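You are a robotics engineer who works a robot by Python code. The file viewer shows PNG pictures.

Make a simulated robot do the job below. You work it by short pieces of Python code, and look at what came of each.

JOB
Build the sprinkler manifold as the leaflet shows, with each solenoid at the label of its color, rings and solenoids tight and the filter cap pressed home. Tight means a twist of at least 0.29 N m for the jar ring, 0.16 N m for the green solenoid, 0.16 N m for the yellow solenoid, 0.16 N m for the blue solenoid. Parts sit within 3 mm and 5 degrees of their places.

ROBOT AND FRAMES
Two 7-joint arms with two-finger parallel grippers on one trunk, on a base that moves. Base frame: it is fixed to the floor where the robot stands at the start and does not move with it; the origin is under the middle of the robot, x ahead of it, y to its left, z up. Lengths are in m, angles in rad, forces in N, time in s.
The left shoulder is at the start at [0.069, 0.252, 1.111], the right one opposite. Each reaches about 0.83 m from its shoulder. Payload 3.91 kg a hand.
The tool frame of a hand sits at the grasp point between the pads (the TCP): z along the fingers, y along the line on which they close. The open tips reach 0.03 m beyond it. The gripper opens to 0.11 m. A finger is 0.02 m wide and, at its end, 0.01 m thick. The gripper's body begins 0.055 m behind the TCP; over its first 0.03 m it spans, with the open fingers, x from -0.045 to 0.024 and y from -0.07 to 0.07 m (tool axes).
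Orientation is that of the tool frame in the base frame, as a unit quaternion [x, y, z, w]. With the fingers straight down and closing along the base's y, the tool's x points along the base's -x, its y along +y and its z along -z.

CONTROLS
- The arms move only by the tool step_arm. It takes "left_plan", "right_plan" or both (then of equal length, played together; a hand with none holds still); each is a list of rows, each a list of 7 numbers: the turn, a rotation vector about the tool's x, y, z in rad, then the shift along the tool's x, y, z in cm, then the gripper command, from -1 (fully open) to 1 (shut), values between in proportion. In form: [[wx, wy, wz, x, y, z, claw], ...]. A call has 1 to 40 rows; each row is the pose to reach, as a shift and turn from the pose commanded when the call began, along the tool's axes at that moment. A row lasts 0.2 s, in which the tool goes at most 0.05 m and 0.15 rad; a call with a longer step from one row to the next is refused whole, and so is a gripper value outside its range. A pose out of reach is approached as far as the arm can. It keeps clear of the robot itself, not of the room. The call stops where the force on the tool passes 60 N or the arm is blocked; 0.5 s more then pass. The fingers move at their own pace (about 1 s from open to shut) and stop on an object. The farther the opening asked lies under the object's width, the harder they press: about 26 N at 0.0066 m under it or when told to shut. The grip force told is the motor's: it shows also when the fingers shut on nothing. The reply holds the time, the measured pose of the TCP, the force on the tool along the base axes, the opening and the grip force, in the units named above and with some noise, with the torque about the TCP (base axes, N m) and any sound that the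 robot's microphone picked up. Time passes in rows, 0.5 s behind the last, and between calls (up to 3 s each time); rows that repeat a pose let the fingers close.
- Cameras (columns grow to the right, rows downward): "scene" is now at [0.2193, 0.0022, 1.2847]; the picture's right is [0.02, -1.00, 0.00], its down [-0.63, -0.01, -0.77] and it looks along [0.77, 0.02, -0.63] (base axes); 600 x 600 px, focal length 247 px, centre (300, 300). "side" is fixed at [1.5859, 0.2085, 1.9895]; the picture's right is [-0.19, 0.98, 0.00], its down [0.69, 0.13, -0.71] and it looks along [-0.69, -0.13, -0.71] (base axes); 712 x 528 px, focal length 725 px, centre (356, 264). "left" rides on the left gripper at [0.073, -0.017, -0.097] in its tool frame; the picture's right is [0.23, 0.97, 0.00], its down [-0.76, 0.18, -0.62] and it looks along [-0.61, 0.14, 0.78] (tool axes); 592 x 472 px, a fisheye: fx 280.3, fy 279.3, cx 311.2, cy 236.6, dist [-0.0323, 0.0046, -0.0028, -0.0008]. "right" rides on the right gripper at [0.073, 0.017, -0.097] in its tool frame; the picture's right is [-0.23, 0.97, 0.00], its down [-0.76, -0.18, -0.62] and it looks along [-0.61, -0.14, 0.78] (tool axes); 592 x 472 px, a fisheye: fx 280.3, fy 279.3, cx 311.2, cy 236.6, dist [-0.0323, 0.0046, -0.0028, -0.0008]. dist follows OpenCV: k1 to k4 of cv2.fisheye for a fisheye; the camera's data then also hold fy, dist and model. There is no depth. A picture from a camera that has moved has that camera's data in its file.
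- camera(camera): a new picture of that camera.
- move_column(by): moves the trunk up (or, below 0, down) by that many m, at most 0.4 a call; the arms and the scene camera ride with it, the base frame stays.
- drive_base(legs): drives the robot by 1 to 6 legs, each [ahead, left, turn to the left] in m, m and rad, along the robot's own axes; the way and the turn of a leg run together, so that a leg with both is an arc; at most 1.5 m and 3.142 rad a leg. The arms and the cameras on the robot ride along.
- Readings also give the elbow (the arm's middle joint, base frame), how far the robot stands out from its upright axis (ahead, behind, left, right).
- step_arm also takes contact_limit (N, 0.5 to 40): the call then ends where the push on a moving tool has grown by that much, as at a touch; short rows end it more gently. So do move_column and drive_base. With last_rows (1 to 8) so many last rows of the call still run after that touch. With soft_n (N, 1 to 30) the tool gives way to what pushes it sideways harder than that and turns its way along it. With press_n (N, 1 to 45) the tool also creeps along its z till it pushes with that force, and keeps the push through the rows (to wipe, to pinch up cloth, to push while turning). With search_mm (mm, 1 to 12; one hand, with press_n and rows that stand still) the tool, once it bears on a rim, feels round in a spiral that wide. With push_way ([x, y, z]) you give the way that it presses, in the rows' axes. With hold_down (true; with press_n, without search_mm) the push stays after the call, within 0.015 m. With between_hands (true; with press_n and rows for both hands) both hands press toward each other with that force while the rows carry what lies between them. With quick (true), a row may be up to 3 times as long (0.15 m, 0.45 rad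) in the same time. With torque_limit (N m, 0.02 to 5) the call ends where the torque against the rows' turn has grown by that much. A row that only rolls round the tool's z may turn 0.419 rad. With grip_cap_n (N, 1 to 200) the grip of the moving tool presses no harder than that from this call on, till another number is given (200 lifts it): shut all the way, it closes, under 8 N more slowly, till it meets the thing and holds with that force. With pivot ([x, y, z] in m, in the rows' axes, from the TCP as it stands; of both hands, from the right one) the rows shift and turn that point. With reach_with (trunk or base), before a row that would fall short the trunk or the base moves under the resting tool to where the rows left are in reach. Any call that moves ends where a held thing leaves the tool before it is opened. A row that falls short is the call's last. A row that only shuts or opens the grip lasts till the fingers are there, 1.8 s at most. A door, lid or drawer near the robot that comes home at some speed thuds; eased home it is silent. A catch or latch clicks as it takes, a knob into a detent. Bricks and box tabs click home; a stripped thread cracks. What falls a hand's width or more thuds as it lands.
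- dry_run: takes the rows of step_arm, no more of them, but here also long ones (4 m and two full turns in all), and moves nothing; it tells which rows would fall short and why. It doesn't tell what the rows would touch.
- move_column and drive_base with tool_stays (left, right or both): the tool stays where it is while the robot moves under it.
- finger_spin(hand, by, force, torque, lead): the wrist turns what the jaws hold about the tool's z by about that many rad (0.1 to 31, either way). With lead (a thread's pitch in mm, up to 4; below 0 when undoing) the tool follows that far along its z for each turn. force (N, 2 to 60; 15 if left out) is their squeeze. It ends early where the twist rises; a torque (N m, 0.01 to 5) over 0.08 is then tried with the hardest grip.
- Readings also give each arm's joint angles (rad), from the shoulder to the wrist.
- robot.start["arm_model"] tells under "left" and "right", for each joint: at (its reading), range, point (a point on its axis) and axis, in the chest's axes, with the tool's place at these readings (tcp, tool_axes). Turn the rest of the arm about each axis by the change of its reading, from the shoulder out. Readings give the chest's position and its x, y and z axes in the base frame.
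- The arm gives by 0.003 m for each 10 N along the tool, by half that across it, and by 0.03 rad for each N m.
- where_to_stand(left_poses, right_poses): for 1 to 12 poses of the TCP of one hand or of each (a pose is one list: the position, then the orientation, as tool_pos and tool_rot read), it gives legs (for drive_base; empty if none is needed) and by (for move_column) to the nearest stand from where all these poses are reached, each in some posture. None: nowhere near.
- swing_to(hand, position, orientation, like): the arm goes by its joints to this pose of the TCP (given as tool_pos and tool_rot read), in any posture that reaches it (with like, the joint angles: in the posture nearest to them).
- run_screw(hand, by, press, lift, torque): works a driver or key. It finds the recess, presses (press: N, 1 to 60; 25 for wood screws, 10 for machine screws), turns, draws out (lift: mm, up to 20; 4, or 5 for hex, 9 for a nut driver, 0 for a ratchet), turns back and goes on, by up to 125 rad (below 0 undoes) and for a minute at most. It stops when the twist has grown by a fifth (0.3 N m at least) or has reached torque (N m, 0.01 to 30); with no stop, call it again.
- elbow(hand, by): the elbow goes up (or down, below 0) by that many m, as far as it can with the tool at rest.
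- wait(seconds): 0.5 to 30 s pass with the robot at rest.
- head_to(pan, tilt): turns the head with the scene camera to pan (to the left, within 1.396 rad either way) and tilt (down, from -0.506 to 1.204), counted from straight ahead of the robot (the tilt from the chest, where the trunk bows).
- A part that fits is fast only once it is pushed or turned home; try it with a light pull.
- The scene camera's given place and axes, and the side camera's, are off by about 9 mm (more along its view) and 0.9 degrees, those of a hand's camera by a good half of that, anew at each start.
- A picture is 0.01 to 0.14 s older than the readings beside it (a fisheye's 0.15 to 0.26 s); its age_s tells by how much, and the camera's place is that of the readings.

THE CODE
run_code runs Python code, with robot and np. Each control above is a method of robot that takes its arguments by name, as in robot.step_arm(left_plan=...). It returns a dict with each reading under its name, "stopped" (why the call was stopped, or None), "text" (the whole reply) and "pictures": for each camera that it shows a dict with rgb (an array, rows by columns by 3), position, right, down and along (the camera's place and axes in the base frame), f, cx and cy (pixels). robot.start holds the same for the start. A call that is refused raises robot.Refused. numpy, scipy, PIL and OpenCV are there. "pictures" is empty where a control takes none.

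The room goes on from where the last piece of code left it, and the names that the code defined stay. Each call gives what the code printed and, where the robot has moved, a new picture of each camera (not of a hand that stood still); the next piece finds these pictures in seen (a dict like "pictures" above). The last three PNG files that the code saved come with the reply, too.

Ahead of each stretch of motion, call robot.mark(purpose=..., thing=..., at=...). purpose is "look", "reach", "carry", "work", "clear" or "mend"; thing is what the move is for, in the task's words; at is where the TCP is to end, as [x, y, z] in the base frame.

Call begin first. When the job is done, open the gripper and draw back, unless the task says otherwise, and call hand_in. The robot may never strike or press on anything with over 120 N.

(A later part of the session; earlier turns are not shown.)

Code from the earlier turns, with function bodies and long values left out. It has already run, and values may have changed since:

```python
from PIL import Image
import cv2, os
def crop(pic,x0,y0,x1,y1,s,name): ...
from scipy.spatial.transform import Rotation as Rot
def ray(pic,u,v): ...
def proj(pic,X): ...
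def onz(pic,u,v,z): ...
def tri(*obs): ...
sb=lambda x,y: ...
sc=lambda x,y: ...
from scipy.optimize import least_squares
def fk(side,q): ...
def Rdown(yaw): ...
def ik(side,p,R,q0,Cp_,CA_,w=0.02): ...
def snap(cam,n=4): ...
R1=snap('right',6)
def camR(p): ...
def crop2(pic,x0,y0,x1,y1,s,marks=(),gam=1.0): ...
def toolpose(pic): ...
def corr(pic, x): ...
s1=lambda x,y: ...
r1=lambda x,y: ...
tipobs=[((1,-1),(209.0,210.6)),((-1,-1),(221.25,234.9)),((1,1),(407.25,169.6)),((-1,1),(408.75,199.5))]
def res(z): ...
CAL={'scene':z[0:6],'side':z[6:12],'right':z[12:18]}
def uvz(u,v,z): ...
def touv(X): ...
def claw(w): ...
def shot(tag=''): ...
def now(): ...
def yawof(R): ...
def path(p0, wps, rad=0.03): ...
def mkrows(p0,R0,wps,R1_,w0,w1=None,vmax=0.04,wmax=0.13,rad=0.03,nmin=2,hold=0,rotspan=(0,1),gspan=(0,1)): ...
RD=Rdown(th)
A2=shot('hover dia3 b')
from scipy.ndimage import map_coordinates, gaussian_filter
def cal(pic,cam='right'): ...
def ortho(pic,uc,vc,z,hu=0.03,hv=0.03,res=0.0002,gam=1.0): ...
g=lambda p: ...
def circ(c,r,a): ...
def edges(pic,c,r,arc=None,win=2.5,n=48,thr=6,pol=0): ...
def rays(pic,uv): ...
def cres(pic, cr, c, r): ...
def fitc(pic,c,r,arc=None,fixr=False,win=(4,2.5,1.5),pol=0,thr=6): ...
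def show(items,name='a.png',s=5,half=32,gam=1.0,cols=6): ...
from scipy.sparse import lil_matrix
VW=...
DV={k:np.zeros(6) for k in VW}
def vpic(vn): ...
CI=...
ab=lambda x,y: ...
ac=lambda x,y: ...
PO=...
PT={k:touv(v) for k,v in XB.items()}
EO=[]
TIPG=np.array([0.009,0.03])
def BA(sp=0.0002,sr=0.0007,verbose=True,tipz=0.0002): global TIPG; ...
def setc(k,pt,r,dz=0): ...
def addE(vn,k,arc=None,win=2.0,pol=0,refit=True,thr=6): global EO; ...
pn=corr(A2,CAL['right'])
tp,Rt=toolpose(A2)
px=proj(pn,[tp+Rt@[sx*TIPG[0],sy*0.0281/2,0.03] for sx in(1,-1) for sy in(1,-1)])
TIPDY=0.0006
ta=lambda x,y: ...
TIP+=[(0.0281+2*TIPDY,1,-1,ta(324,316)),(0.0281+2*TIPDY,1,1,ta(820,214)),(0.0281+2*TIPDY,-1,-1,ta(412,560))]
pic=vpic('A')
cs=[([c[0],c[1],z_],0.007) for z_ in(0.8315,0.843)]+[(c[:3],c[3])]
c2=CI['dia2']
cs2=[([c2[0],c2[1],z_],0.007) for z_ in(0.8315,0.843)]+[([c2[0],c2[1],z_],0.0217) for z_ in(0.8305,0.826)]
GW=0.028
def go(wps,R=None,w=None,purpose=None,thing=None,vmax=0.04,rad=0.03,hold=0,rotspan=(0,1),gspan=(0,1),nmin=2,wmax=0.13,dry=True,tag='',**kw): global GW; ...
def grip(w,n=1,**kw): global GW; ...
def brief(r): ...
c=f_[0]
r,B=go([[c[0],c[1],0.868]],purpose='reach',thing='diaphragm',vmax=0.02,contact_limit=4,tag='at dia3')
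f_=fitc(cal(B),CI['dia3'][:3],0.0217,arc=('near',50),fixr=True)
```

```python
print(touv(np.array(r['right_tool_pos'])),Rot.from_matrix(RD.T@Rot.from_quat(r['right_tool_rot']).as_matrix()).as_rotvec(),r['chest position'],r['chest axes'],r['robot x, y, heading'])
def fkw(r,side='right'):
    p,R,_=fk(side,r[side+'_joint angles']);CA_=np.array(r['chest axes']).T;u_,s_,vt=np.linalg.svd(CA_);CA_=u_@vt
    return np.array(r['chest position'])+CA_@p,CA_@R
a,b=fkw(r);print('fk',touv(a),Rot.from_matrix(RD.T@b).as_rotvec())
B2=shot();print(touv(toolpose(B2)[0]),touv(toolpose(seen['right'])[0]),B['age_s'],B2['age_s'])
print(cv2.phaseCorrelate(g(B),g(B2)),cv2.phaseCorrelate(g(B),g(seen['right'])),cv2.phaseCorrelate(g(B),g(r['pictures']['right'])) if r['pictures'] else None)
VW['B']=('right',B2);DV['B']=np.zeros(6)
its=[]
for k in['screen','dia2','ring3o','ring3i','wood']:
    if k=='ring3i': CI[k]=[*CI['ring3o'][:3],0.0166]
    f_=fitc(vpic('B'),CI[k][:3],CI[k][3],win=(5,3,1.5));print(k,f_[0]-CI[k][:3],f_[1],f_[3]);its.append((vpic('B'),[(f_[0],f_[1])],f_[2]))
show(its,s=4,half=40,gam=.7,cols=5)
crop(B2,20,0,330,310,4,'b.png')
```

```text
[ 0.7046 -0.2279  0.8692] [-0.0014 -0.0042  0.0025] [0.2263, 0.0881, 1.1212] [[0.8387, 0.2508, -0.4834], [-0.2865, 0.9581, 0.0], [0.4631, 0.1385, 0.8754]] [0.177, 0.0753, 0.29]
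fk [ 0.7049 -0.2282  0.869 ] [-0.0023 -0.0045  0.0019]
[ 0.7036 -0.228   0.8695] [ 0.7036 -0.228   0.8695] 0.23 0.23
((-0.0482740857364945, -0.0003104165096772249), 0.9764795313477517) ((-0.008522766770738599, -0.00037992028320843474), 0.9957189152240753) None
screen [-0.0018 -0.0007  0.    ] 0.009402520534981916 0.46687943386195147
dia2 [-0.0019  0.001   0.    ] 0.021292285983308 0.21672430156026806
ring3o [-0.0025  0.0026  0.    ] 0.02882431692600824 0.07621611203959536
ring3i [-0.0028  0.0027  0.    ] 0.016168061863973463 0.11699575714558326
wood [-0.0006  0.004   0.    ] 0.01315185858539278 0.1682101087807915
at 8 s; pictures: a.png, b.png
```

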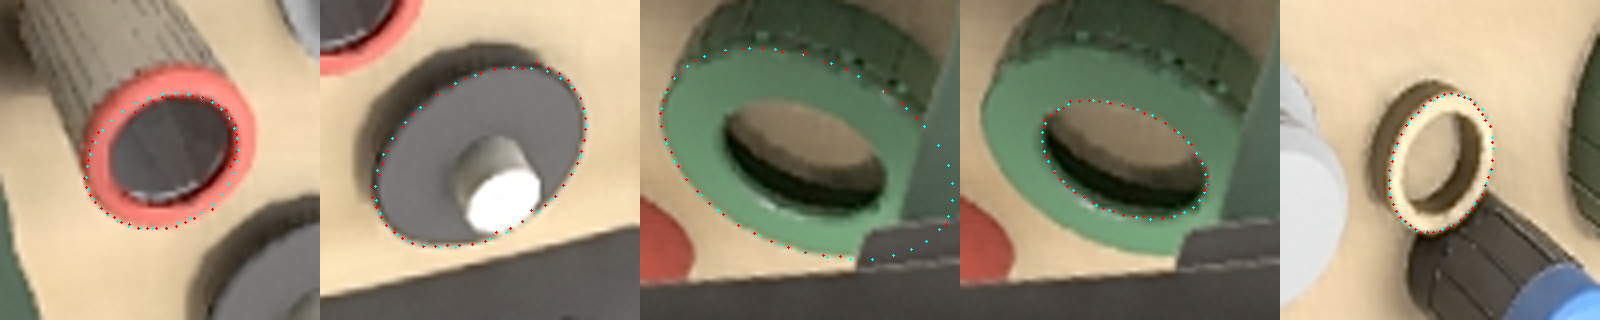

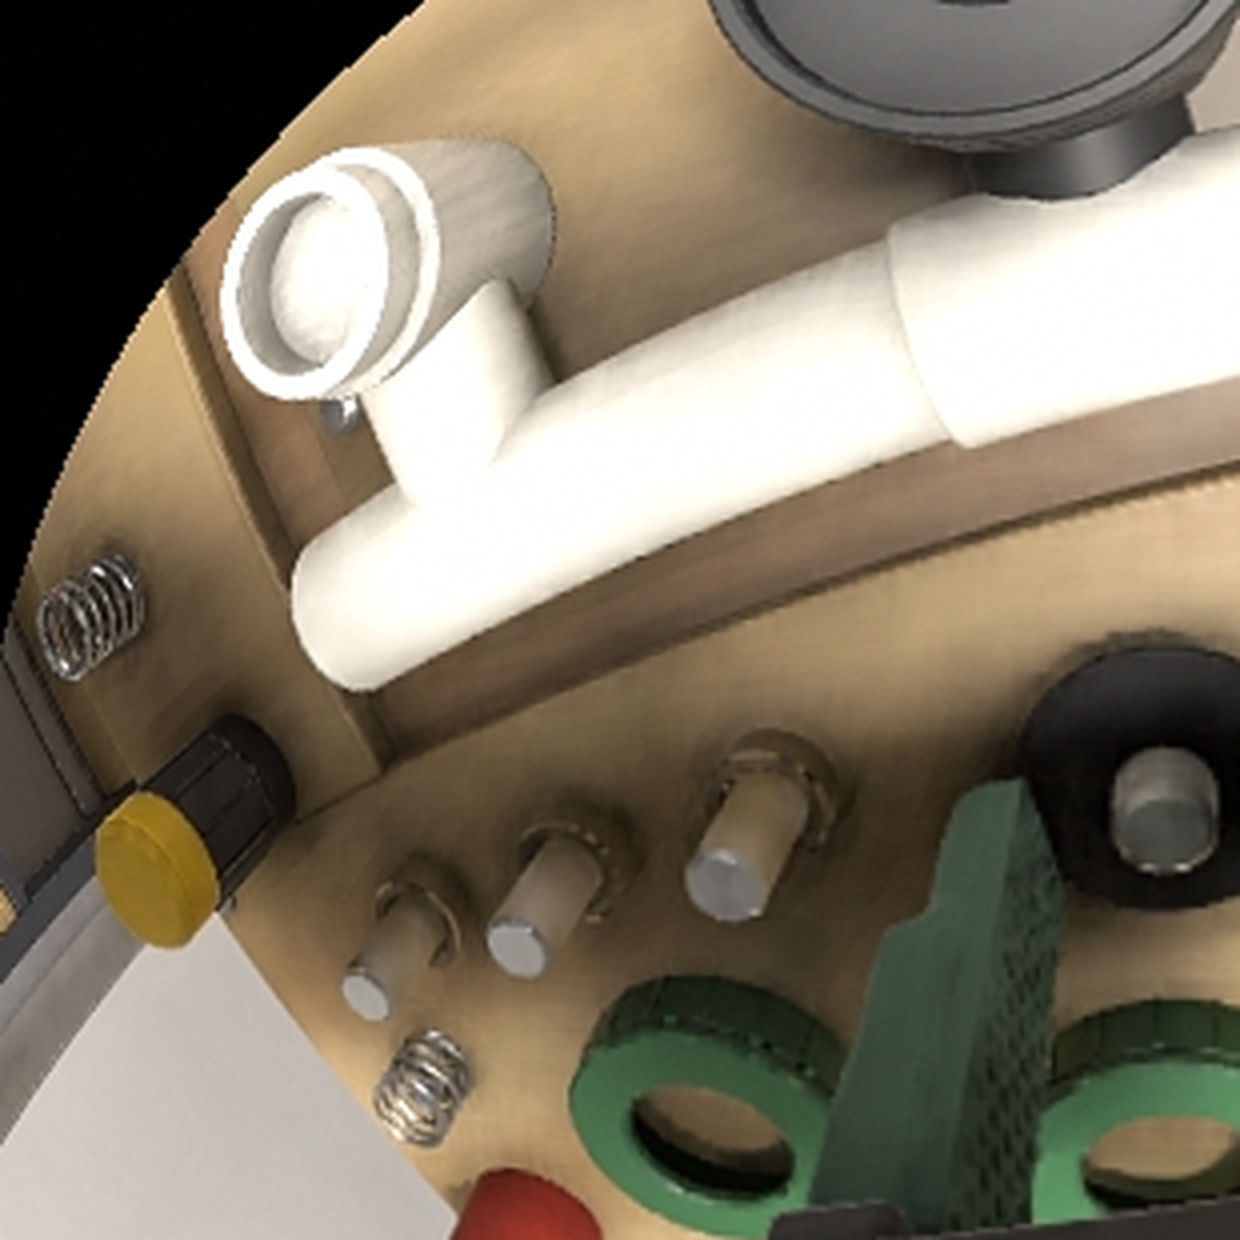

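```python
def fitm(pic,c,parts,freez=False,win=(4,2.5,1.5),thr=6,verbose=False):
    """parts: list of (dz, r, arc[,pol]) sharing one vertical axis"""
    c=np.array(c,float)
    for w in win:
        es=[edges(pic,c+[0,0,p[0]],p[1],p[2],w,pol=(p[3] if len(p)>3 else 0),thr=thr) for p in parts];crs=[rays(pic,e) if len(e) else None for e in es]
        def f(x):
            cc=np.array([x[0],x[1],x[2] if freez else c[2]])
            return np.concatenate([cres(pic,cr,cc+[0,0,p[0]],p[1]) for cr,p in zip(crs,parts) if cr is not None])
        s=least_squares(f,c,loss='cauchy',f_scale=0.4,x_scale=1e-3);c=np.array([s.x[0],s.x[1],s.x[2] if freez else c[2]])
    e=np.vstack(es);return c,(pic,[(c+[0,0,p[0]],p[1]) for p in parts],e),float(np.median(np.abs(s.fun))),len(e)
def intool(pic,c):
    tp,Rt=toolpose(pic);return Rt.T@(uvz(*c)-tp)
VW['B']=('right',B2)
CI['screen'][3]=0.008
DV['B']=np.zeros(6)
for k,c0 in[('dia2',[0.7674,-0.1402]),('ring3o',[0.7512,-0.3222]),('ring3i',[0.751,-0.322]),('screen',[0.7045,-0.177]),('dia3',[0.7037,-0.2258])]:
    pic=vpic('B');arcs=[None] if k!='dia3' else[('near',55),('far',32)];es=[]
    cc,it,m,n_=fitm(pic,[*c0,CI[k][2]],[(0,CI[k][3],a) for a in arcs],freez=True,win=(3,2,1.5));print(k,cc,m,n_)
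    e=it[2];cr=rays(pic,e);cr=cr[np.abs(cres(pic,cr,cc,CI[k][3]))<.7];EO[:]=[x for x in EO if(x[0],x[1])!=('B',k)]+[('B',k,cr)]
addE('A','ring3i')
bb=lambda x,y:(20+x/4-.5,y/4-.5)
PO+=[('B',k,bb(*v)) for k,v in{'filt':(305,283),'pl1':(726,885),'pl2':(518,948),'pl3':(366,994)}.items()]
s=BA(0.0008,0.0015)
cc,it,m,n_=fitm(cal(B2),[0.7037,-0.2258,0.832],[(0,CI['dia3'][3],('near',55)),(0,CI['dia3'][3],('far',32))],freez=True);print(cc,intool(B2,cc),m)
```

```text
dia2 [ 0.771  -0.1384  0.8288] 0.2127905578590278 47
ring3o [ 0.7512 -0.3222  0.8412] 0.12021594414571592 31
ring3i [ 0.7542 -0.3251  0.8379] 0.1169955367037622 40
screen [ 0.7037 -0.1773  0.8639] 0.20785403282615292 48
dia3 [ 0.7041 -0.2259  0.8319] 0.10332269108630823 47
cost 219.3590534510235 1909
right [ 1.7233 -1.5364 -3.1818  6.8087  3.4533  0.0431] sd [0.3916 0.4502 0.396  2.7489 2.3427 1.809 ] [0.0091 0.03  ]
  P [ 0.2  -0.22  1.39 -0.67  0.85  0.48]
  R1 [-1.03 -1.43 -1.39 -1.95 -0.15  0.32]
  I [-0.04  0.18  0.58  2.71 -0.88  0.44]
  A [ 0.8  -0.02 -0.38  0.22  1.02 -1.05]
  S0 [ 0.12  0.11 -0.54  0.07  0.12 -0.22]
  S1 [-0.16 -0.06  0.43  0.02 -0.06  0.02]
  D [-0.07  0.02 -0.07  0.02 -0.16 -0.04]
  B [-0.07  2.22 -0.08  0.8  -0.3   0.32]
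dia2 [ 0.7688 -0.1405  0.8337  0.0216] [0.97 0.69 1.12]
dia3 [ 0.7058 -0.2264  0.8331  0.0217] [0.83 0.64 1.15]
ring1i [ 0.7026 -0.0063  0.8403  0.0166] [0.91 0.85 1.15]
ring1o [ 0.7024 -0.0069  0.8413  0.0288] [0.91 0.82 1.11]
ring2i [ 0.778  -0.2415  0.8422  0.0165] [1.42 0.8  1.76]
ring2o [ 0.779  -0.2422  0.8407  0.0292] [2.37 1.45 3.  ]
ring3i [ 0.7546 -0.3244  0.8403  0.0165] [1.2  1.11 1.42]
ring3o [ 0.7541 -0.3242  0.8408  0.029 ] [1.21 1.12 1.43]
screen [ 0.7061 -0.1775  0.8643  0.0081] [0.78 0.58 1.01]
v_blue [ 0.5938 -0.2156  0.8678  0.0241] [0.73 0.6  1.06]
v_green [ 0.5877 -0.006   0.8673  0.0241] [0.78 0.76 1.07]
v_yel [ 0.59   -0.1111  0.8691  0.0241] [0.72 0.6  1.42]
[('R1', 'screen', 0.34), ('I', 'ring1o', 0.34), ('I', 'v_yel', 0.41), ('I', 'v_blue', 0.37), ('S1', 'v_blue', 0.44)]
tips [-0.25 -0.   -0.16  0.19 -0.12  0.08 -0.05 -0.55  0.51 -0.03 -0.03 -0.06  0.23  0.2 ]
[ 0.7041 -0.2259  0.8319] [-0.0004  0.0019  0.0376] 0.15885061235775225
at 8 s; pictures: none, as the robot has not moved
```

```python
def close_at(d,w=0.0,thing='',n=3,**kw):
    global GW
    p0,R0=now();d=np.array(d,float);robot.mark(purpose='reach',thing=thing,at=[float(x) for x in p0+R0@d])
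    sh=[float(x) for x in d*100]
    rows=[[0,0,0,*sh,claw(GW)]]+[[0,0,0,*sh,claw(w)]]*n
    r=robot.step_arm(right_plan=rows,**kw);GW=w;brief(r);return r,shot('closed '+thing)
r,G=close_at([-0.0004,0.0019,0.0042],0.0,'diaphragm')
cc,it,m,n_=fitm(cal(G),[0.7041,-0.2259,0.832],[(0,CI['dia3'][3],('near',55))]);print(cc,intool(G,cc),m,touv(toolpose(G)[0]))
show([it],s=6,half=80,gam=.7)
```

```text
t 8.6 stop None F [-1.1, -2.5, 6.6] T [-0.08, 0.06, -0.03] w 0.0126 gf 26.1 q [1.946, 0.827, -1.564, 1.78, -1.679, 1.503, -2.187]
[ 0.7038 -0.2268  0.832 ] [ 0.0017 -0.0019  0.0363] 0.4036486095674998 [ 0.7053 -0.2248  0.8683]
at 9 s; pictures: scene, right, side, a.png
```

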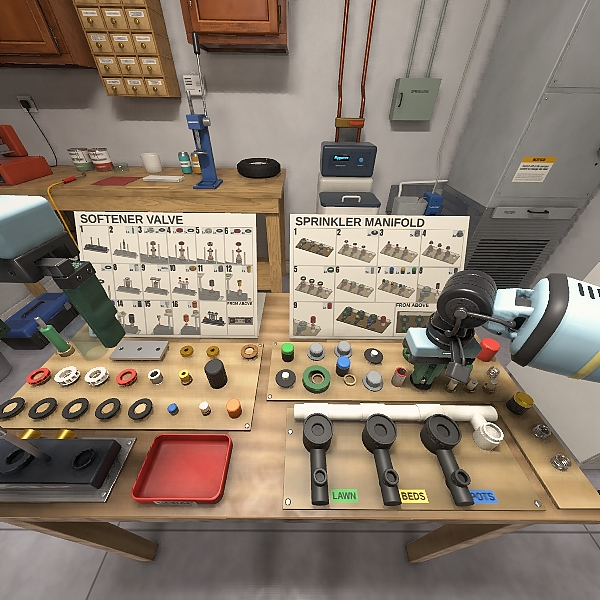

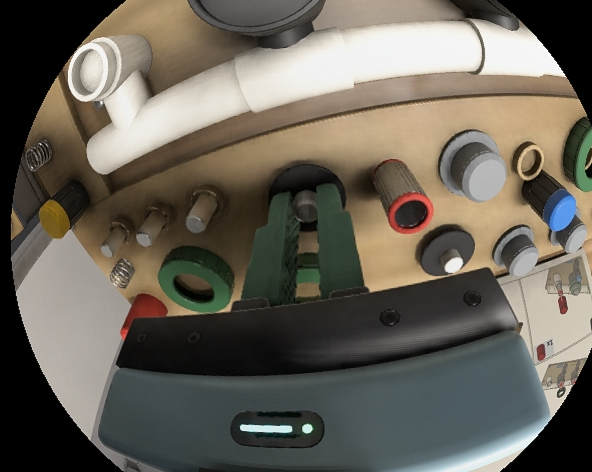

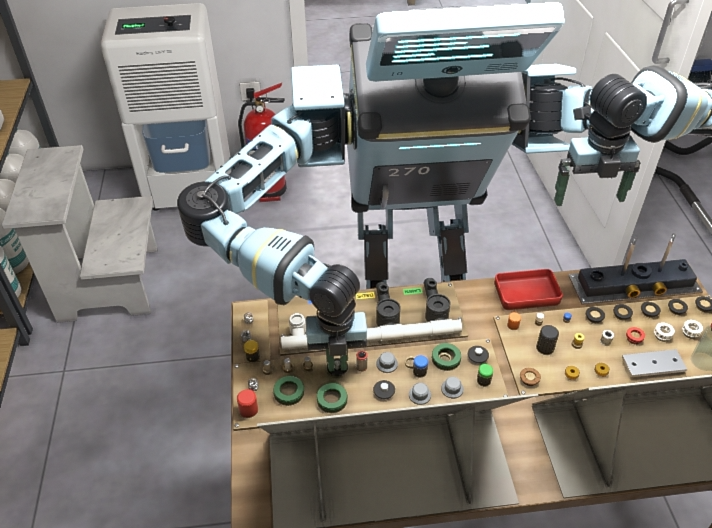

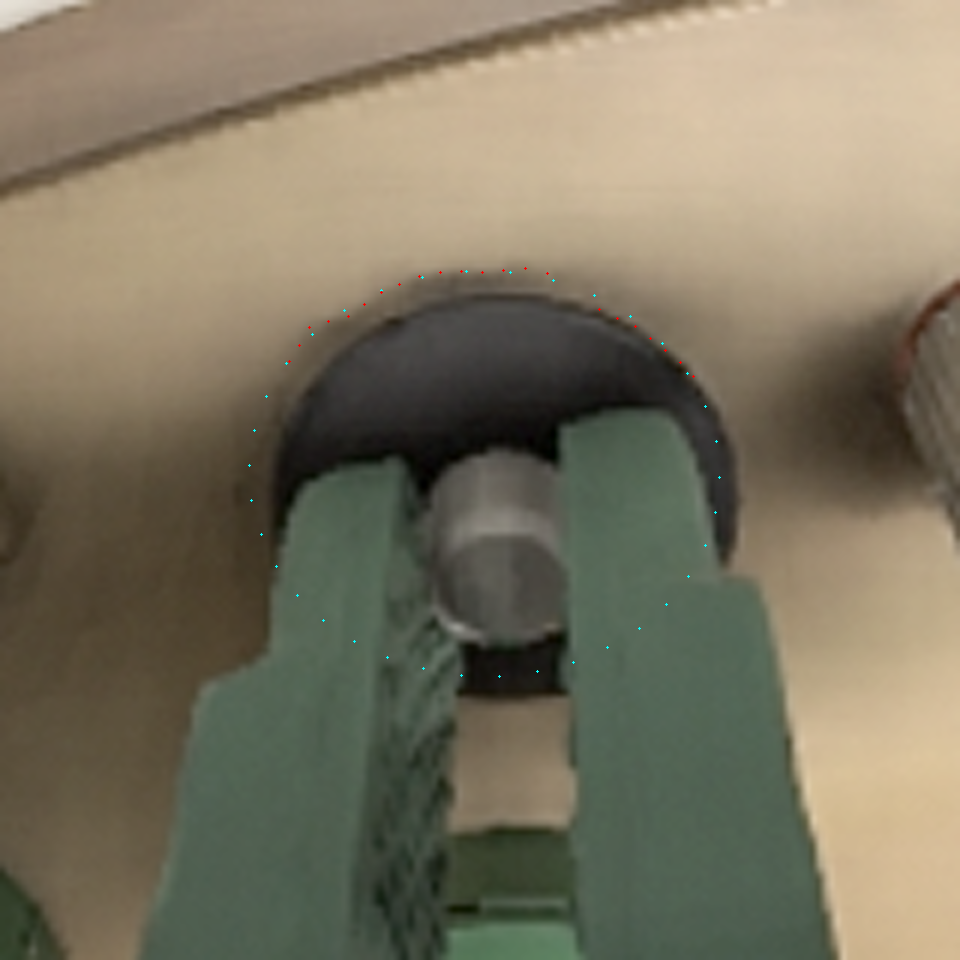

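```python
here=touv(now()[0]);vb=CI['v_blue']
r,H=go([[here[0],here[1],0.945],[vb[0],vb[1],0.94]],purpose='carry',thing='diaphragm',rad=0.04,tag='dia over blue')
Image.fromarray(crop2(H,210,60,410,260,6,gam=.6)).save('a.png')
```

```text
t 10.2 stop None F [0.4, -0.4, -0.1] T [-0.02, -0.02, 0.02] w 0.0126 gf 26.5 q [2.065, 1.0, -1.491, 2.234, -1.539, 1.63, -1.908]
   at [ 0.5963 -0.2186  0.9396] err mm [ 2.54 -2.98 -0.44] rot [ 0.0015 -0.0086  0.0004] 6 rows
at 10 s; pictures: scene, right, side, a.png
```

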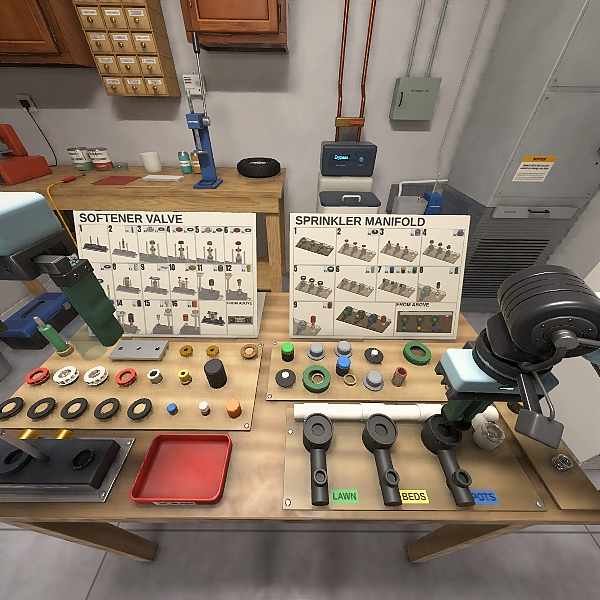

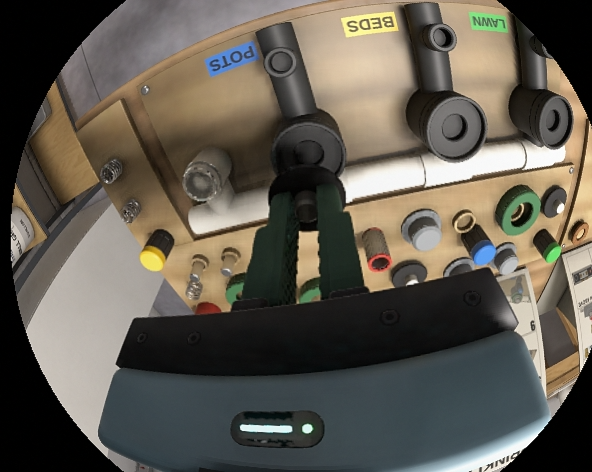

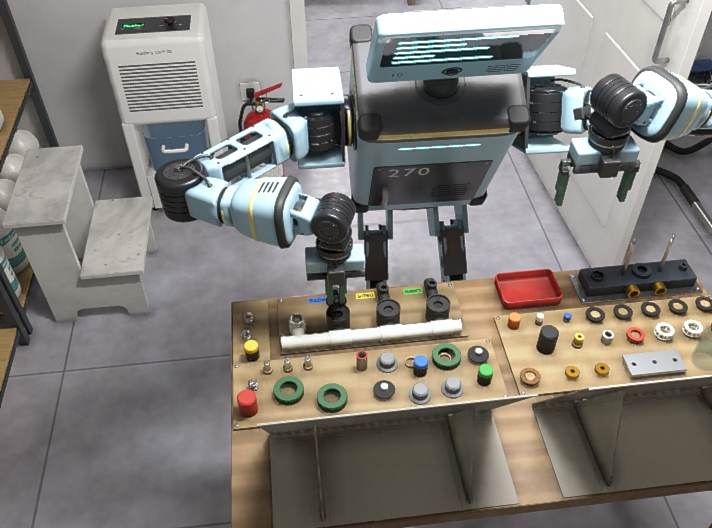

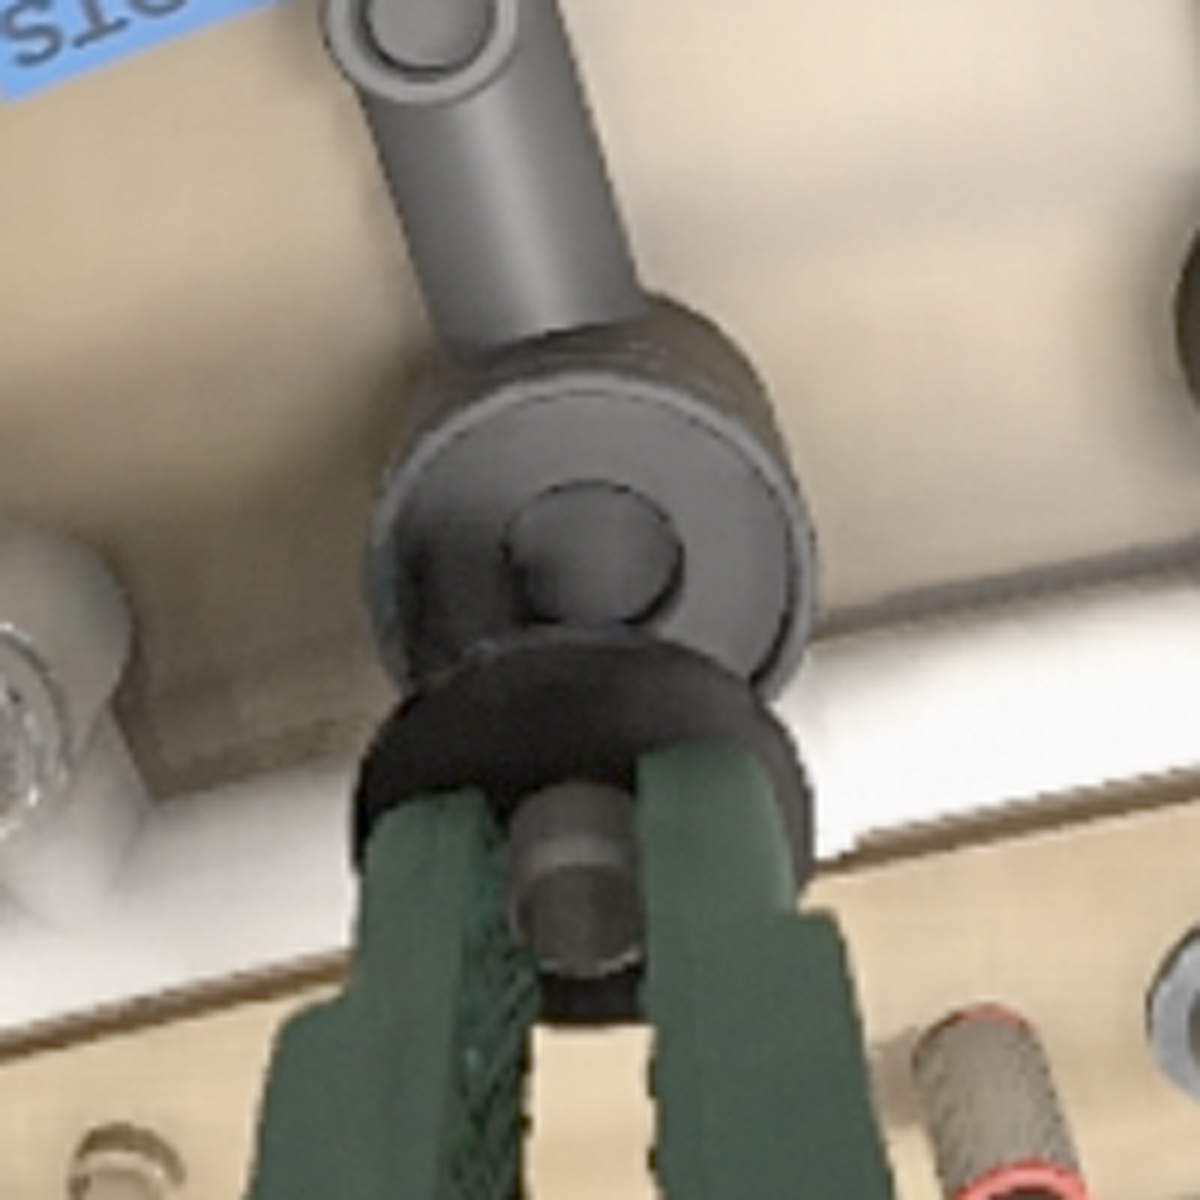

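```python
def gm(pic,gam=0.5):
    o=dict(pic);o['rgb']=((pic['rgb']/255.)**gam*255);return o
def avgshot(n=4,tag=''):
    ps=[robot.camera(camera='right')['pictures']['right'] for i in range(n)];o=dict(ps[-1]);o['rgb']=np.mean([p['rgb'] for p in ps],0).round().astype(np.uint8);o['tag']=tag;return o
H=avgshot();VW['H']=('right',H);DV['H']=np.zeros(6)
pic=cal(H)
ims=[ortho(pic,CI[k][0],CI[k][1],0.868,0.032,0.032,0.000125,gam=.6) for k in('v_blue','v_yel','v_green')]
for im in ims:
    for r_ in(0.0242,): cv2.circle(im,(256,256),int(r_/0.000125),(255,0,0),1)
ims2=[ortho(pic,PT[k][0],PT[k][1],0.860,0.032,0.032,0.000125,gam=.6) for k in('p_blue','p_yel','filt')]
Image.fromarray(np.vstack([np.hstack(ims),np.hstack(ims2)])).save('a.png')
```

```text
at 10 s; pictures: a.png
```

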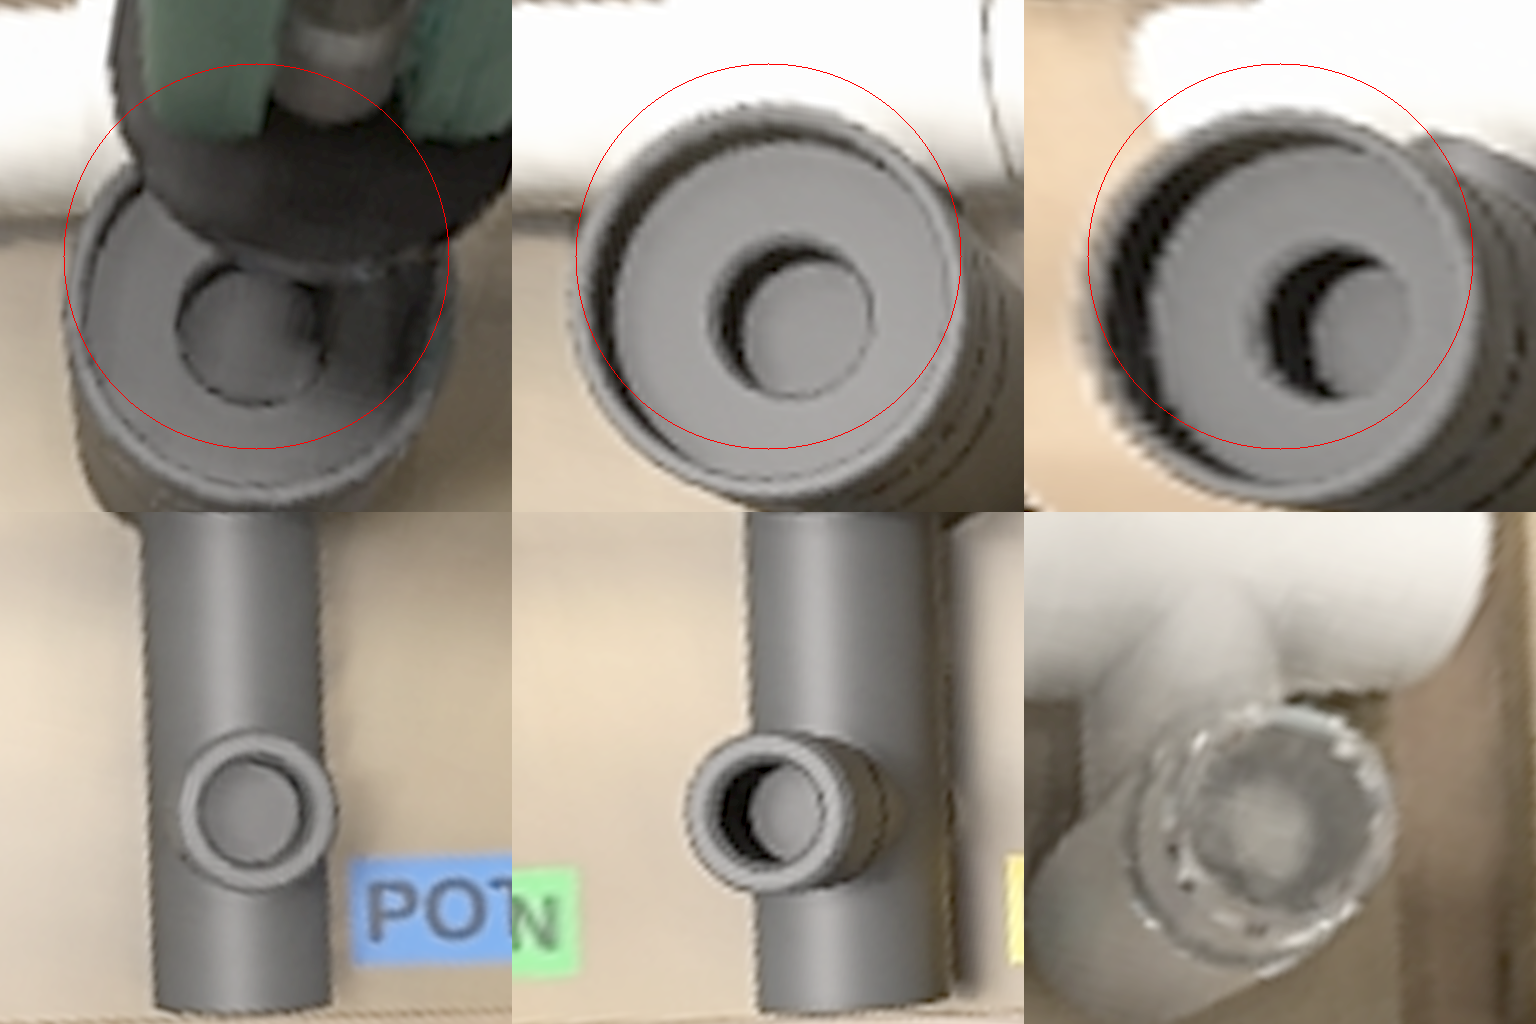

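```python
r=robot.wait(seconds=0.5);brief(r)
H2=avgshot();a,b=toolpose(H2);print(touv(a),Rot.from_matrix(RD.T@b).as_rotvec(),H2['age_s']);print(touv(np.array(r['right_tool_pos'])),touv(fkw(r)[0]))
print(cv2.phaseCorrelate(g(H),g(H2)))
pic=cal(H2)
ims=[ortho(pic,CI[k][0],CI[k][1],0.868,0.032,0.032,0.000125,gam=.6) for k in('v_blue','v_yel','v_green')]
for im in ims:
    for r_ in(0.0242,): cv2.circle(im,(256,256),int(r_/0.000125),(255,0,0),1)
ims2=[ortho(pic,PT[k][0],PT[k][1],0.860,0.032,0.032,0.000125,gam=.6) for k in('p_blue','p_yel','filt')]
Image.fromarray(np.vstack([np.hstack(ims),np.hstack(ims2)])).save('a.png')
```

```text
t 10.7 stop None F [-0.2, 0.2, 0.4] T [-0.02, 0.0, 0.02] w 0.0126 gf 26.5 q [2.065, 1.0, -1.491, 2.232, -1.539, 1.63, -1.909]
[ 0.5967 -0.2185  0.9395] [ 0.0017 -0.0072 -0.0005] 0.22
[ 0.5948 -0.2184  0.9396] [ 0.5959 -0.2186  0.9402]
((1.5720783404354677, 9.089127419636839), 0.6871778588294983)
at 11 s; pictures: scene, side, a.png
```

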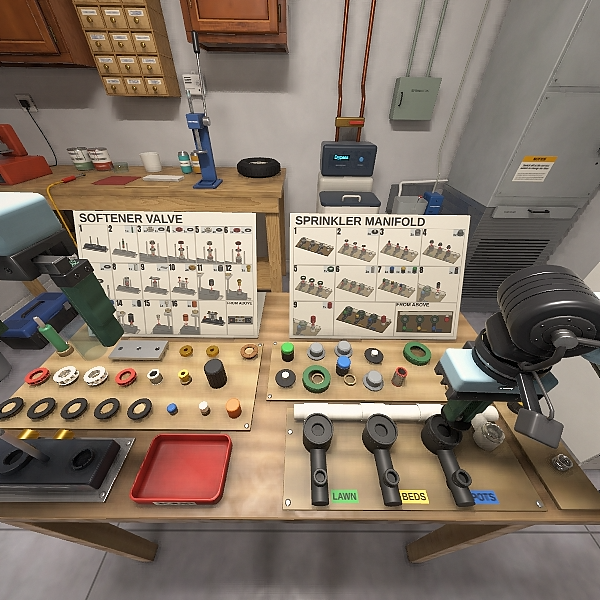

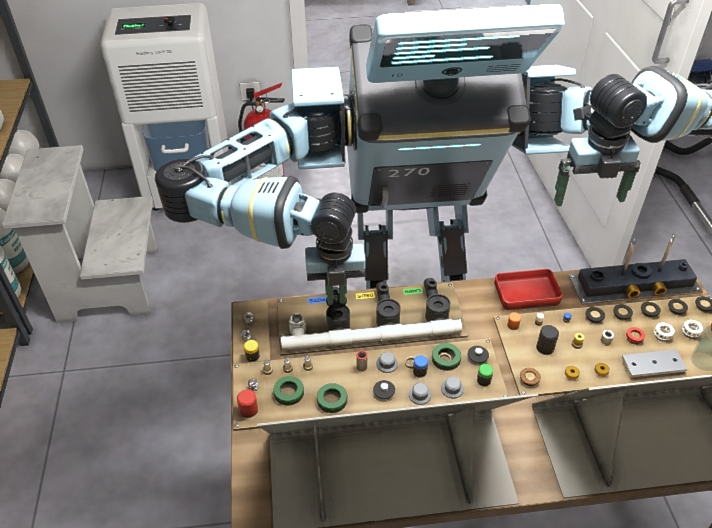

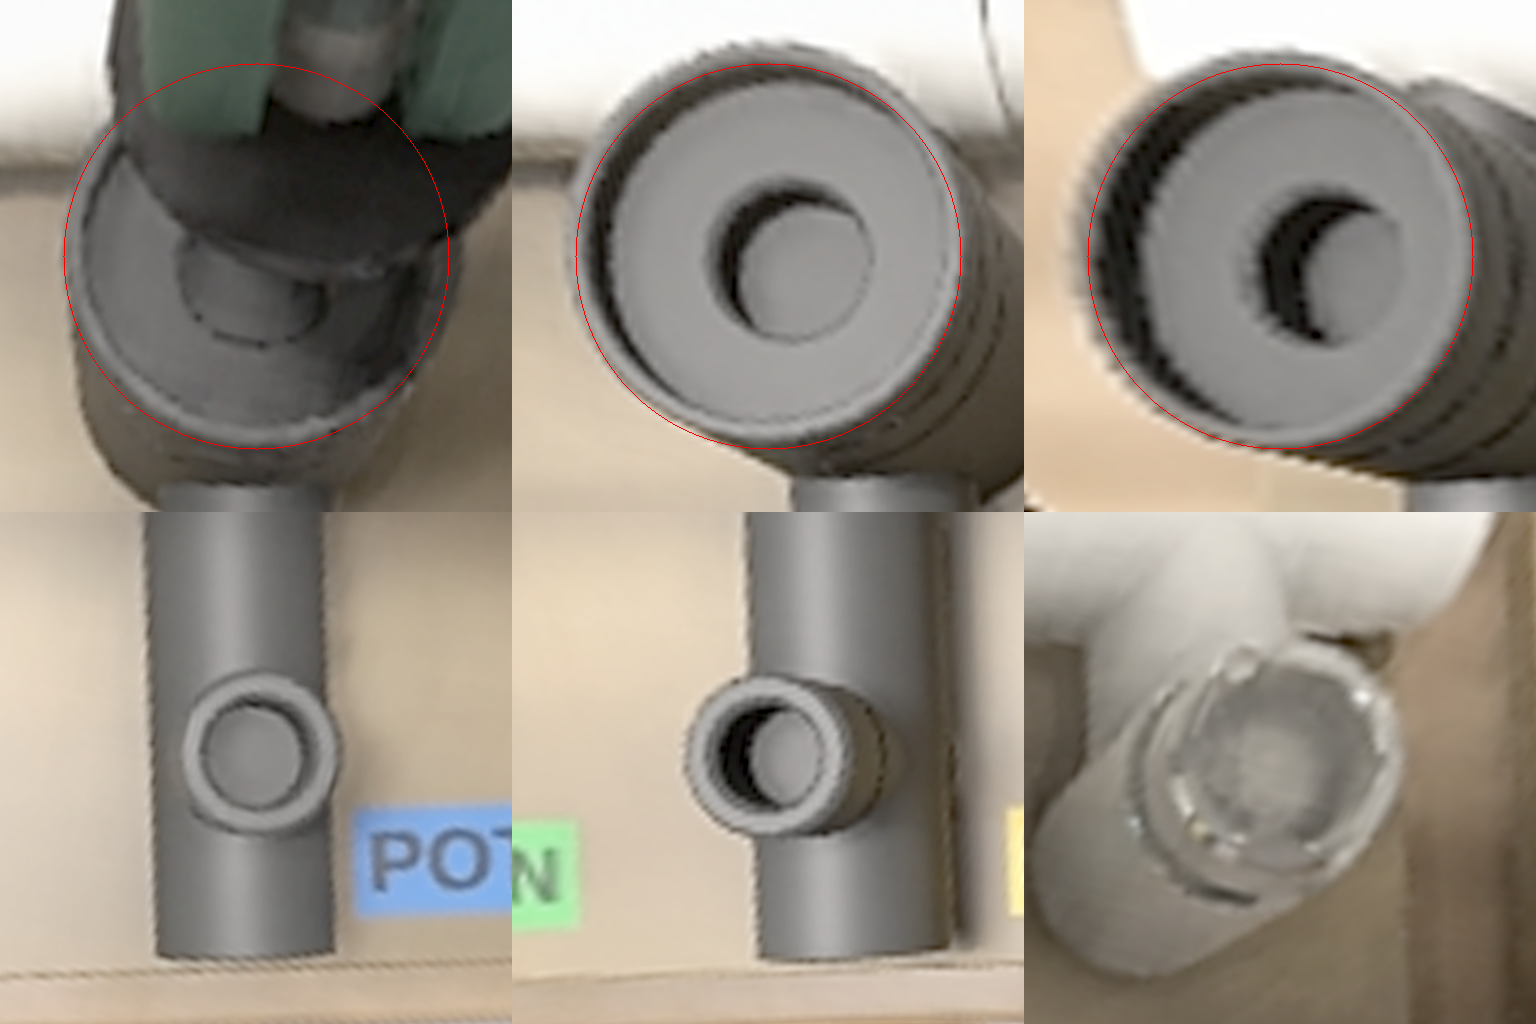

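```python
SG={'P':(0.0004,0.001),'R1':(0.004,0.005),'I':(0.005,0.004),'A':(0.005,0.004),'B':(0.0008,0.0015),'S0':(0.0004,0.001),'S1':(0.002,0.003),'D':(0.0001,0.0001)}
def BA(verbose=True,tipz=0.0002,show_c=True):
    global TIPG
    cams=['scene','side','right'];vns=list(VW);cn=sorted({e[1] for e in EO});pn=sorted({o[1] for o in PO})
    x0=np.r_[np.concatenate([CAL[c] for c in cams]),TIPG,np.concatenate([DV[v] for v in vns]),np.array([CI[k] for k in cn]).ravel(),np.array([PT[k] for k in pn]).ravel()]
    iv=20;ic=iv+6*len(vns);ip=ic+4*len(cn)
    grp_=[[k for k in cn if k.startswith(a) and k.endswith(b)] for a,b in[('v_',''),('p_',''),('h_',''),('ring','o'),('ring','i'),('dia',''),('sol',''),('bon','')]]
    def blocks(x,dep=False):
        cl={c:x[6*i:6*i+6] for i,c in enumerate(cams)}
        pics={v:corr(VW[v][1],cl[VW[v][0]]+x[iv+6*i:iv+6*i+6]) for i,v in enumerate(vns)};o=[];D=[]
        vd=lambda v:list(range(6*cams.index(VW[v][0]),6*cams.index(VW[v][0])+6))+list(range(iv+6*vns.index(v),iv+6*vns.index(v)+6))
        for v,k,cr in EO:
            j=ic+4*cn.index(k);o.append(cres(pics[v],cr,x[j:j+3],x[j+3])/(0.15*np.sqrt(len(cr)/2)))
            if dep:D.append(vd(v)+list(range(j,j+4)))
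        for v,k,uv in PO:
            j=ip+3*pn.index(k);o.append((proj(pics[v],uvz(*x[j:j+3]))[0]-uv)/0.5)
            if dep:D.append(vd(v)+list(range(j,j+3)))
        pc=corr(R1,cl['right']);tp,Rt=toolpose(R1)
        for w,sx,sy,uv in TIP:
            o.append((proj(pc,tp+Rt@[sx*x[18],sy*w/2,x[19]])[0]-uv)/0.4)
            if dep:D.append(list(range(12,20)))
        o.append(np.r_[x[0:3]/.006,x[3:6]/.01,x[6:9]/.006,x[9:12]/.01,x[12:15]/.003,x[15:18]/.005,(x[19]-0.03)/tipz]);D.append(list(range(20)))
        for i,v in enumerate(vns):
            sp,sr=SG.get(v,(0.0004,0.001));d=x[iv+6*i:iv+6*i+6];o.append(np.r_[d[:3]/sp,d[3:]/sr]);D.append(list(range(iv+6*i,iv+6*i+6)))
        for G_ in grp_:
            for a,b in zip(G_,G_[1:]):
                ja,jb=ic+4*cn.index(a),ic+4*cn.index(b);o.append(np.array([(x[ja+2]-x[jb+2])/0.0002,(x[ja+3]-x[jb+3])/0.0001]));D.append([ja+2,ja+3,jb+2,jb+3])
        return o,D
    o,D=blocks(x0,True);Sp=lil_matrix((sum(map(len,o)),len(x0)));k=0
    for b,d in zip(o,D): Sp[k:k+len(b),d]=1;k+=len(b)
    from scipy.optimize._numdiff import approx_derivative,group_columns
    Sp=Sp.tocsc();grp=group_columns(Sp);f=lambda x:np.concatenate(blocks(x)[0])
    jac=lambda x:approx_derivative(f,x,method='2-point',abs_step=1e-7,sparsity=(Sp,grp)).toarray()
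    s=least_squares(f,x0,jac=jac,loss='soft_l1',x_scale=1e-3,max_nfev=20)
    x=s.x;cov=np.linalg.inv(s.jac.T@s.jac+1e-6*np.eye(len(x)));sd=np.sqrt(np.diag(cov))
    for i,c in enumerate(cams): CAL[c]=x[6*i:6*i+6].copy()
    TIPG=x[18:20].copy()
    for i,v in enumerate(vns): DV[v]=x[iv+6*i:iv+6*i+6].copy()
    for i,k in enumerate(cn): CI[k]=list(x[ic+4*i:ic+4*i+4])
    for i,k in enumerate(pn): PT[k]=x[ip+3*i:ip+3*i+3].copy()
    if verbose:
        print('cost',s.cost,len(s.fun));print('right',CAL['right']*1e3,'sd',sd[12:18]*1e3,TIPG)
        for v in vns: print(' ',v,'uvz',np.round(touv(camR(VW[v][1])@DV[v][:3])*1e3,2),np.round(DV[v][3:]*1e3,2))
        if show_c:
            for i,k in enumerate(cn): print(k,np.array(CI[k]),np.round(sd[ic+4*i:ic+4*i+3]*1e3,2))
        o,_=blocks(x);print([(v,k,round(float(np.median(np.abs(b))*0.15*np.sqrt(len(cr)/2)),2)) for (v,k,cr),b in zip(EO,o) if np.median(np.abs(b))*0.15*np.sqrt(len(cr)/2)>0.3])
    return s
VW['H']=('right',H2);DV['H']=np.zeros(6)
def addF(vn,k,c0=None,arcs=(None,),pol=0,gam=0.6,win=(4,2,1.3),thr=5):
    pic=gm(vpic(vn),gam) if gam!=1 else vpic(vn);c=list(CI[k][:3]) if c0 is None else c0
    cc,it,m,n_=fitm(pic,c,[(0,CI[k][3],a,pol) for a in arcs],win=win,thr=thr)
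    e=it[2];cr=rays(pic,e);keep=np.abs(cres(pic,cr,cc,CI[k][3]))<.8;EO[:]=[x for x in EO if(x[0],x[1])!=(vn,k)]+[(vn,k,cr[keep])]
    print(vn,k,np.round((cc-CI[k][:3])*1e3,1),round(m,2),keep.sum());return (vpic(vn),it[1],e[keep])
for c_ in('green','yel','blue'): CI['v_'+c_][3]=0.0248;CI['p_'+c_]=[*PT['p_'+c_][:2],0.860,0.0098]
EO[:]=[x for x in EO if not x[1].startswith('v_')]
its=[]
its.append(addF('H','v_yel',[CI['v_yel'][0]+.0015,CI['v_yel'][1],0.868],[('far',90)],pol=1))
its.append(addF('H','v_green',[CI['v_green'][0]+.0012,CI['v_green'][1]+.001,0.868],[('far',90)],pol=1))
its.append(addF('H','v_blue',[CI['v_blue'][0]+.001,CI['v_blue'][1],0.868],[('near',70)],pol=-1))
its.append(addF('H','p_blue',[CI['p_blue'][0]+.002,CI['p_blue'][1]-.0007,0.860],pol=-1))
its.append(addF('H','p_yel',[CI['p_yel'][0]+.0015,CI['p_yel'][1]+.0003,0.860],pol=-1))
for k in('ring1o','ring1i','screen'): its.append(addF('H',k,gam=1))
show(its,s=4,half=45,cols=4,gam=.6)
```

```text
H v_yel [ 2.  -2.3 -1.1] 0.32 16
H v_green [ 0.7 -1.8  0.7] 0.39 19
H v_blue [ 1.5 -1.1  0.2] 0.39 19
H p_blue [ 1.9 -0.5  0. ] 0.31 47
H p_yel [1.6 0.5 0. ] 0.32 31
H ring1o [ 0.9 -0.1  0. ] 0.17 42
H ring1i [ 1.  -0.3  0. ] 0.12 45
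H screen [ 1.1 -0.2  0. ] 0.1 48
at 11 s; pictures: a.png
```

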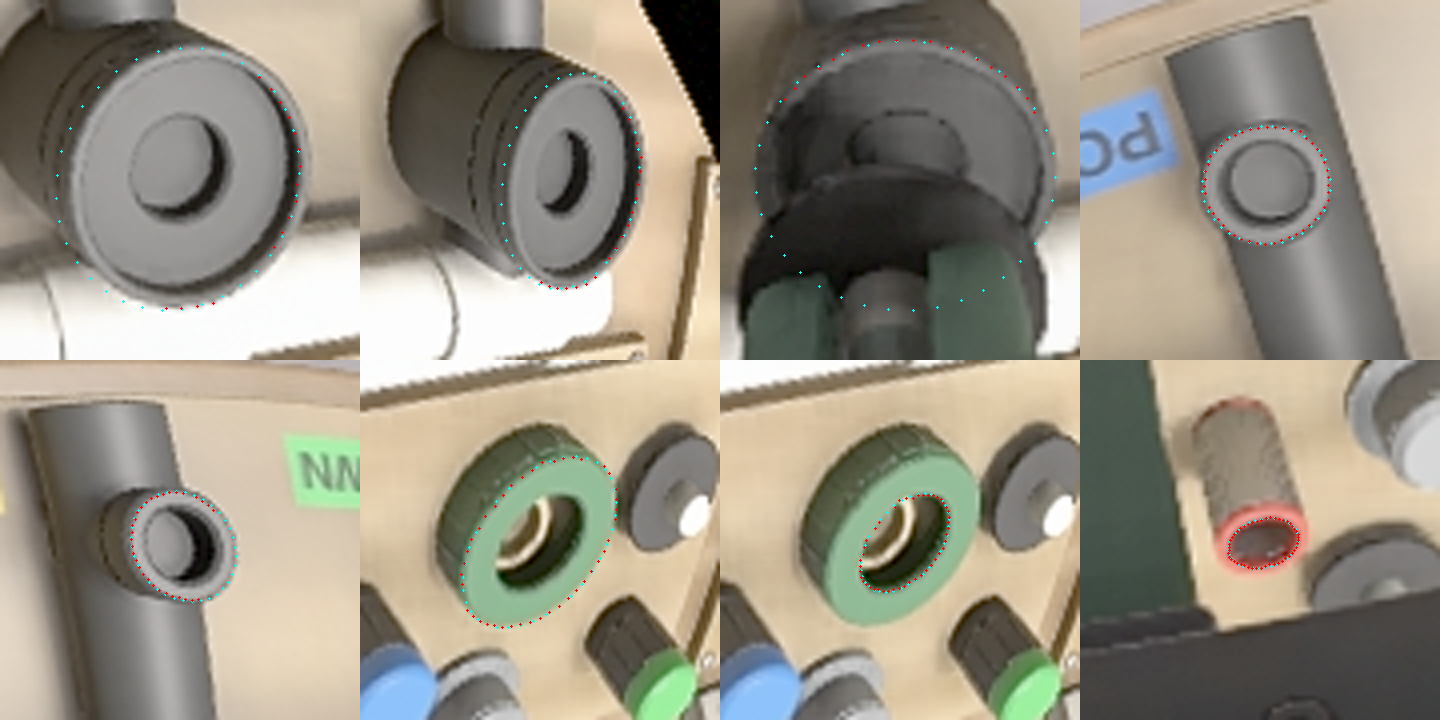

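```python
from scipy.optimize import minimize
def arcang(pic,c,arc,n):
    d=np.array(c[:2])-touv(pic['position'])[:2];af=np.arctan2(d[1],d[0])
    if arc is None: return np.linspace(0,2*np.pi,n,endpoint=False)
    if arc[0]=='far': return af+np.radians(np.linspace(-arc[1],arc[1],max(6,int(n*arc[1]/180))))
    if arc[0]=='near': return af+np.pi+np.radians(np.linspace(-arc[1],arc[1],max(6,int(n*arc[1]/180))))
    return np.radians(np.linspace(arc[0],arc[1],max(6,int(n*(arc[1]-arc[0])/360))))
def tfit(pic,c,parts,rng=0.004,gam=0.6,sat=12,freez=False,mask=None,n=90):
    img=(pic['rgb']/255.)**gam*255;sm=np.stack([gaussian_filter(img[...,k],0.6) for k in range(3)],-1)
    gy,gx=np.gradient(sm,axis=(0,1));c=np.array(c,float);Xs=[];Ns=[];Ps=[]
    for p in parts:
        a=arcang(pic,c,p[2],n);X=circ(c+[0,0,p[0]],p[1],a);q=proj(pic,X);t=proj(pic,circ(c+[0,0,p[0]],p[1],a+1e-3))-q;t/=np.linalg.norm(t,axis=1)[:,None]
        nr=np.c_[t[:,1],-t[:,0]];nr*=np.sign(((proj(pic,circ(c+[0,0,p[0]],p[1]*1.05,a))-q)*nr).sum(1))[:,None]
        ok=(q[:,0]>3)&(q[:,0]<img.shape[1]-4)&(q[:,1]>3)&(q[:,1]<img.shape[0]-4)
        if mask is not None: ok&=~mask[np.clip(q[:,1].round().astype(int),0,img.shape[0]-1),np.clip(q[:,0].round().astype(int),0,img.shape[1]-1)]
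        Xs.append(X[ok]);Ns.append(nr[ok]);Ps.append(np.full(ok.sum(),p[3] if len(p)>3 else 0))
    X=np.vstack(Xs);N=np.vstack(Ns);Pl=np.concatenate(Ps)
    from scipy.ndimage import spline_filter
    GX=[spline_filter(gx[...,k]) for k in range(3)];GY=[spline_filter(gy[...,k]) for k in range(3)]
    def sc_(d):
        q=proj(pic,X+uvz(d[0],d[1],d[2] if len(d)>2 else 0));co=[q[:,1],q[:,0]]
        gr=np.stack([map_coordinates(GX[k],co,prefilter=False,mode='nearest')*N[:,0]+map_coordinates(GY[k],co,prefilter=False,mode='nearest')*N[:,1] for k in range(3)],1)
        v=np.where(Pl==0,np.sqrt((gr**2).mean(1)),Pl*gr.mean(1))
        return np.arcsinh(v/sat*2).mean()
    gs=np.arange(-rng,rng+1e-9,0.0005);best=max(((sc_([a,b]),a,b) for a in gs for b in gs))
    x0=np.array([best[1],best[2]]+([0.] if freez else []))*1e3
    o=minimize(lambda d:-sc_(d/1e3),x0,method='Nelder-Mead',options=dict(xatol=0.01,fatol=1e-5,initial_simplex=np.vstack([x0,x0+0.4*np.eye(len(x0))])))
    d=np.r_[o.x/1e3,0][:3];cc=c+d
    return cc,(pic,[(cc+[0,0,p[0]],p[1]) for p in parts[:1]],proj(pic,X+uvz(*d))),-o.fun
VALVE=[(0,0.025,('far',80),1),(0,0.0247,('near',70),-1),(0,0.0229,('far',70),1),(-0.005,0.0226,('far',70),-1)]
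its=[]
for vn,ks in{'H':'v_yel v_green','R1':'v_green v_yel','I':'v_green v_yel v_blue','P':'v_green v_blue','S1':'v_green v_yel'}.items():
    for k in ks.split():
        pic=vpic(vn);cc,it,sc0=tfit(pic,[CI[k][0],CI[k][1],0.868],VALVE);print(vn,k,cc,round(sc0,2));its.append(it)
        CI[k][3]=0.025;a=np.linspace(0,2*np.pi,24,endpoint=False)
        EO[:]=[x for x in EO if(x[0],x[1])!=(vn,k)]+[(vn,k,rays(pic,proj(pic,circ(cc,0.025,a))))]
pic=vpic('H');k='v_blue'
VB=[(0,0.0247,('near',70),-1),(0,0.025,(60,110),1),(0,0.025,(-110,-80),1)]
cc,it,sc0=tfit(pic,[CI[k][0],CI[k][1],0.868],VB);print(k,cc,sc0);its.append(it)
EO[:]=[x for x in EO if(x[0],x[1])!=('H',k)]+[('H',k,rays(pic,proj(pic,circ(cc,0.025,a))))]
show(its,s=4,half=45,cols=4,gam=.6)
```

```text
H v_yel [ 0.5918 -0.1111  0.868 ] 2.28
H v_green [ 0.5885 -0.0054  0.868 ] 2.57
R1 v_green [ 0.5878 -0.0059  0.868 ] 2.19
R1 v_yel [ 0.5905 -0.1112  0.868 ] 1.63
I v_green [ 0.5875 -0.0055  0.868 ] 2.35
I v_yel [ 0.5908 -0.111   0.868 ] 1.44
I v_blue [ 0.594 -0.216  0.868] 1.12
P v_green [ 0.5872 -0.006   0.868 ] 2.63
P v_blue [ 0.5938 -0.216   0.868 ] 2.51
S1 v_green [ 0.5873 -0.0064  0.868 ] 2.37
S1 v_yel [ 0.5906 -0.1112  0.868 ] 2.34
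v_blue [ 0.5953 -0.2165  0.868 ] 1.088577866476779
at 11 s; pictures: a.png
```

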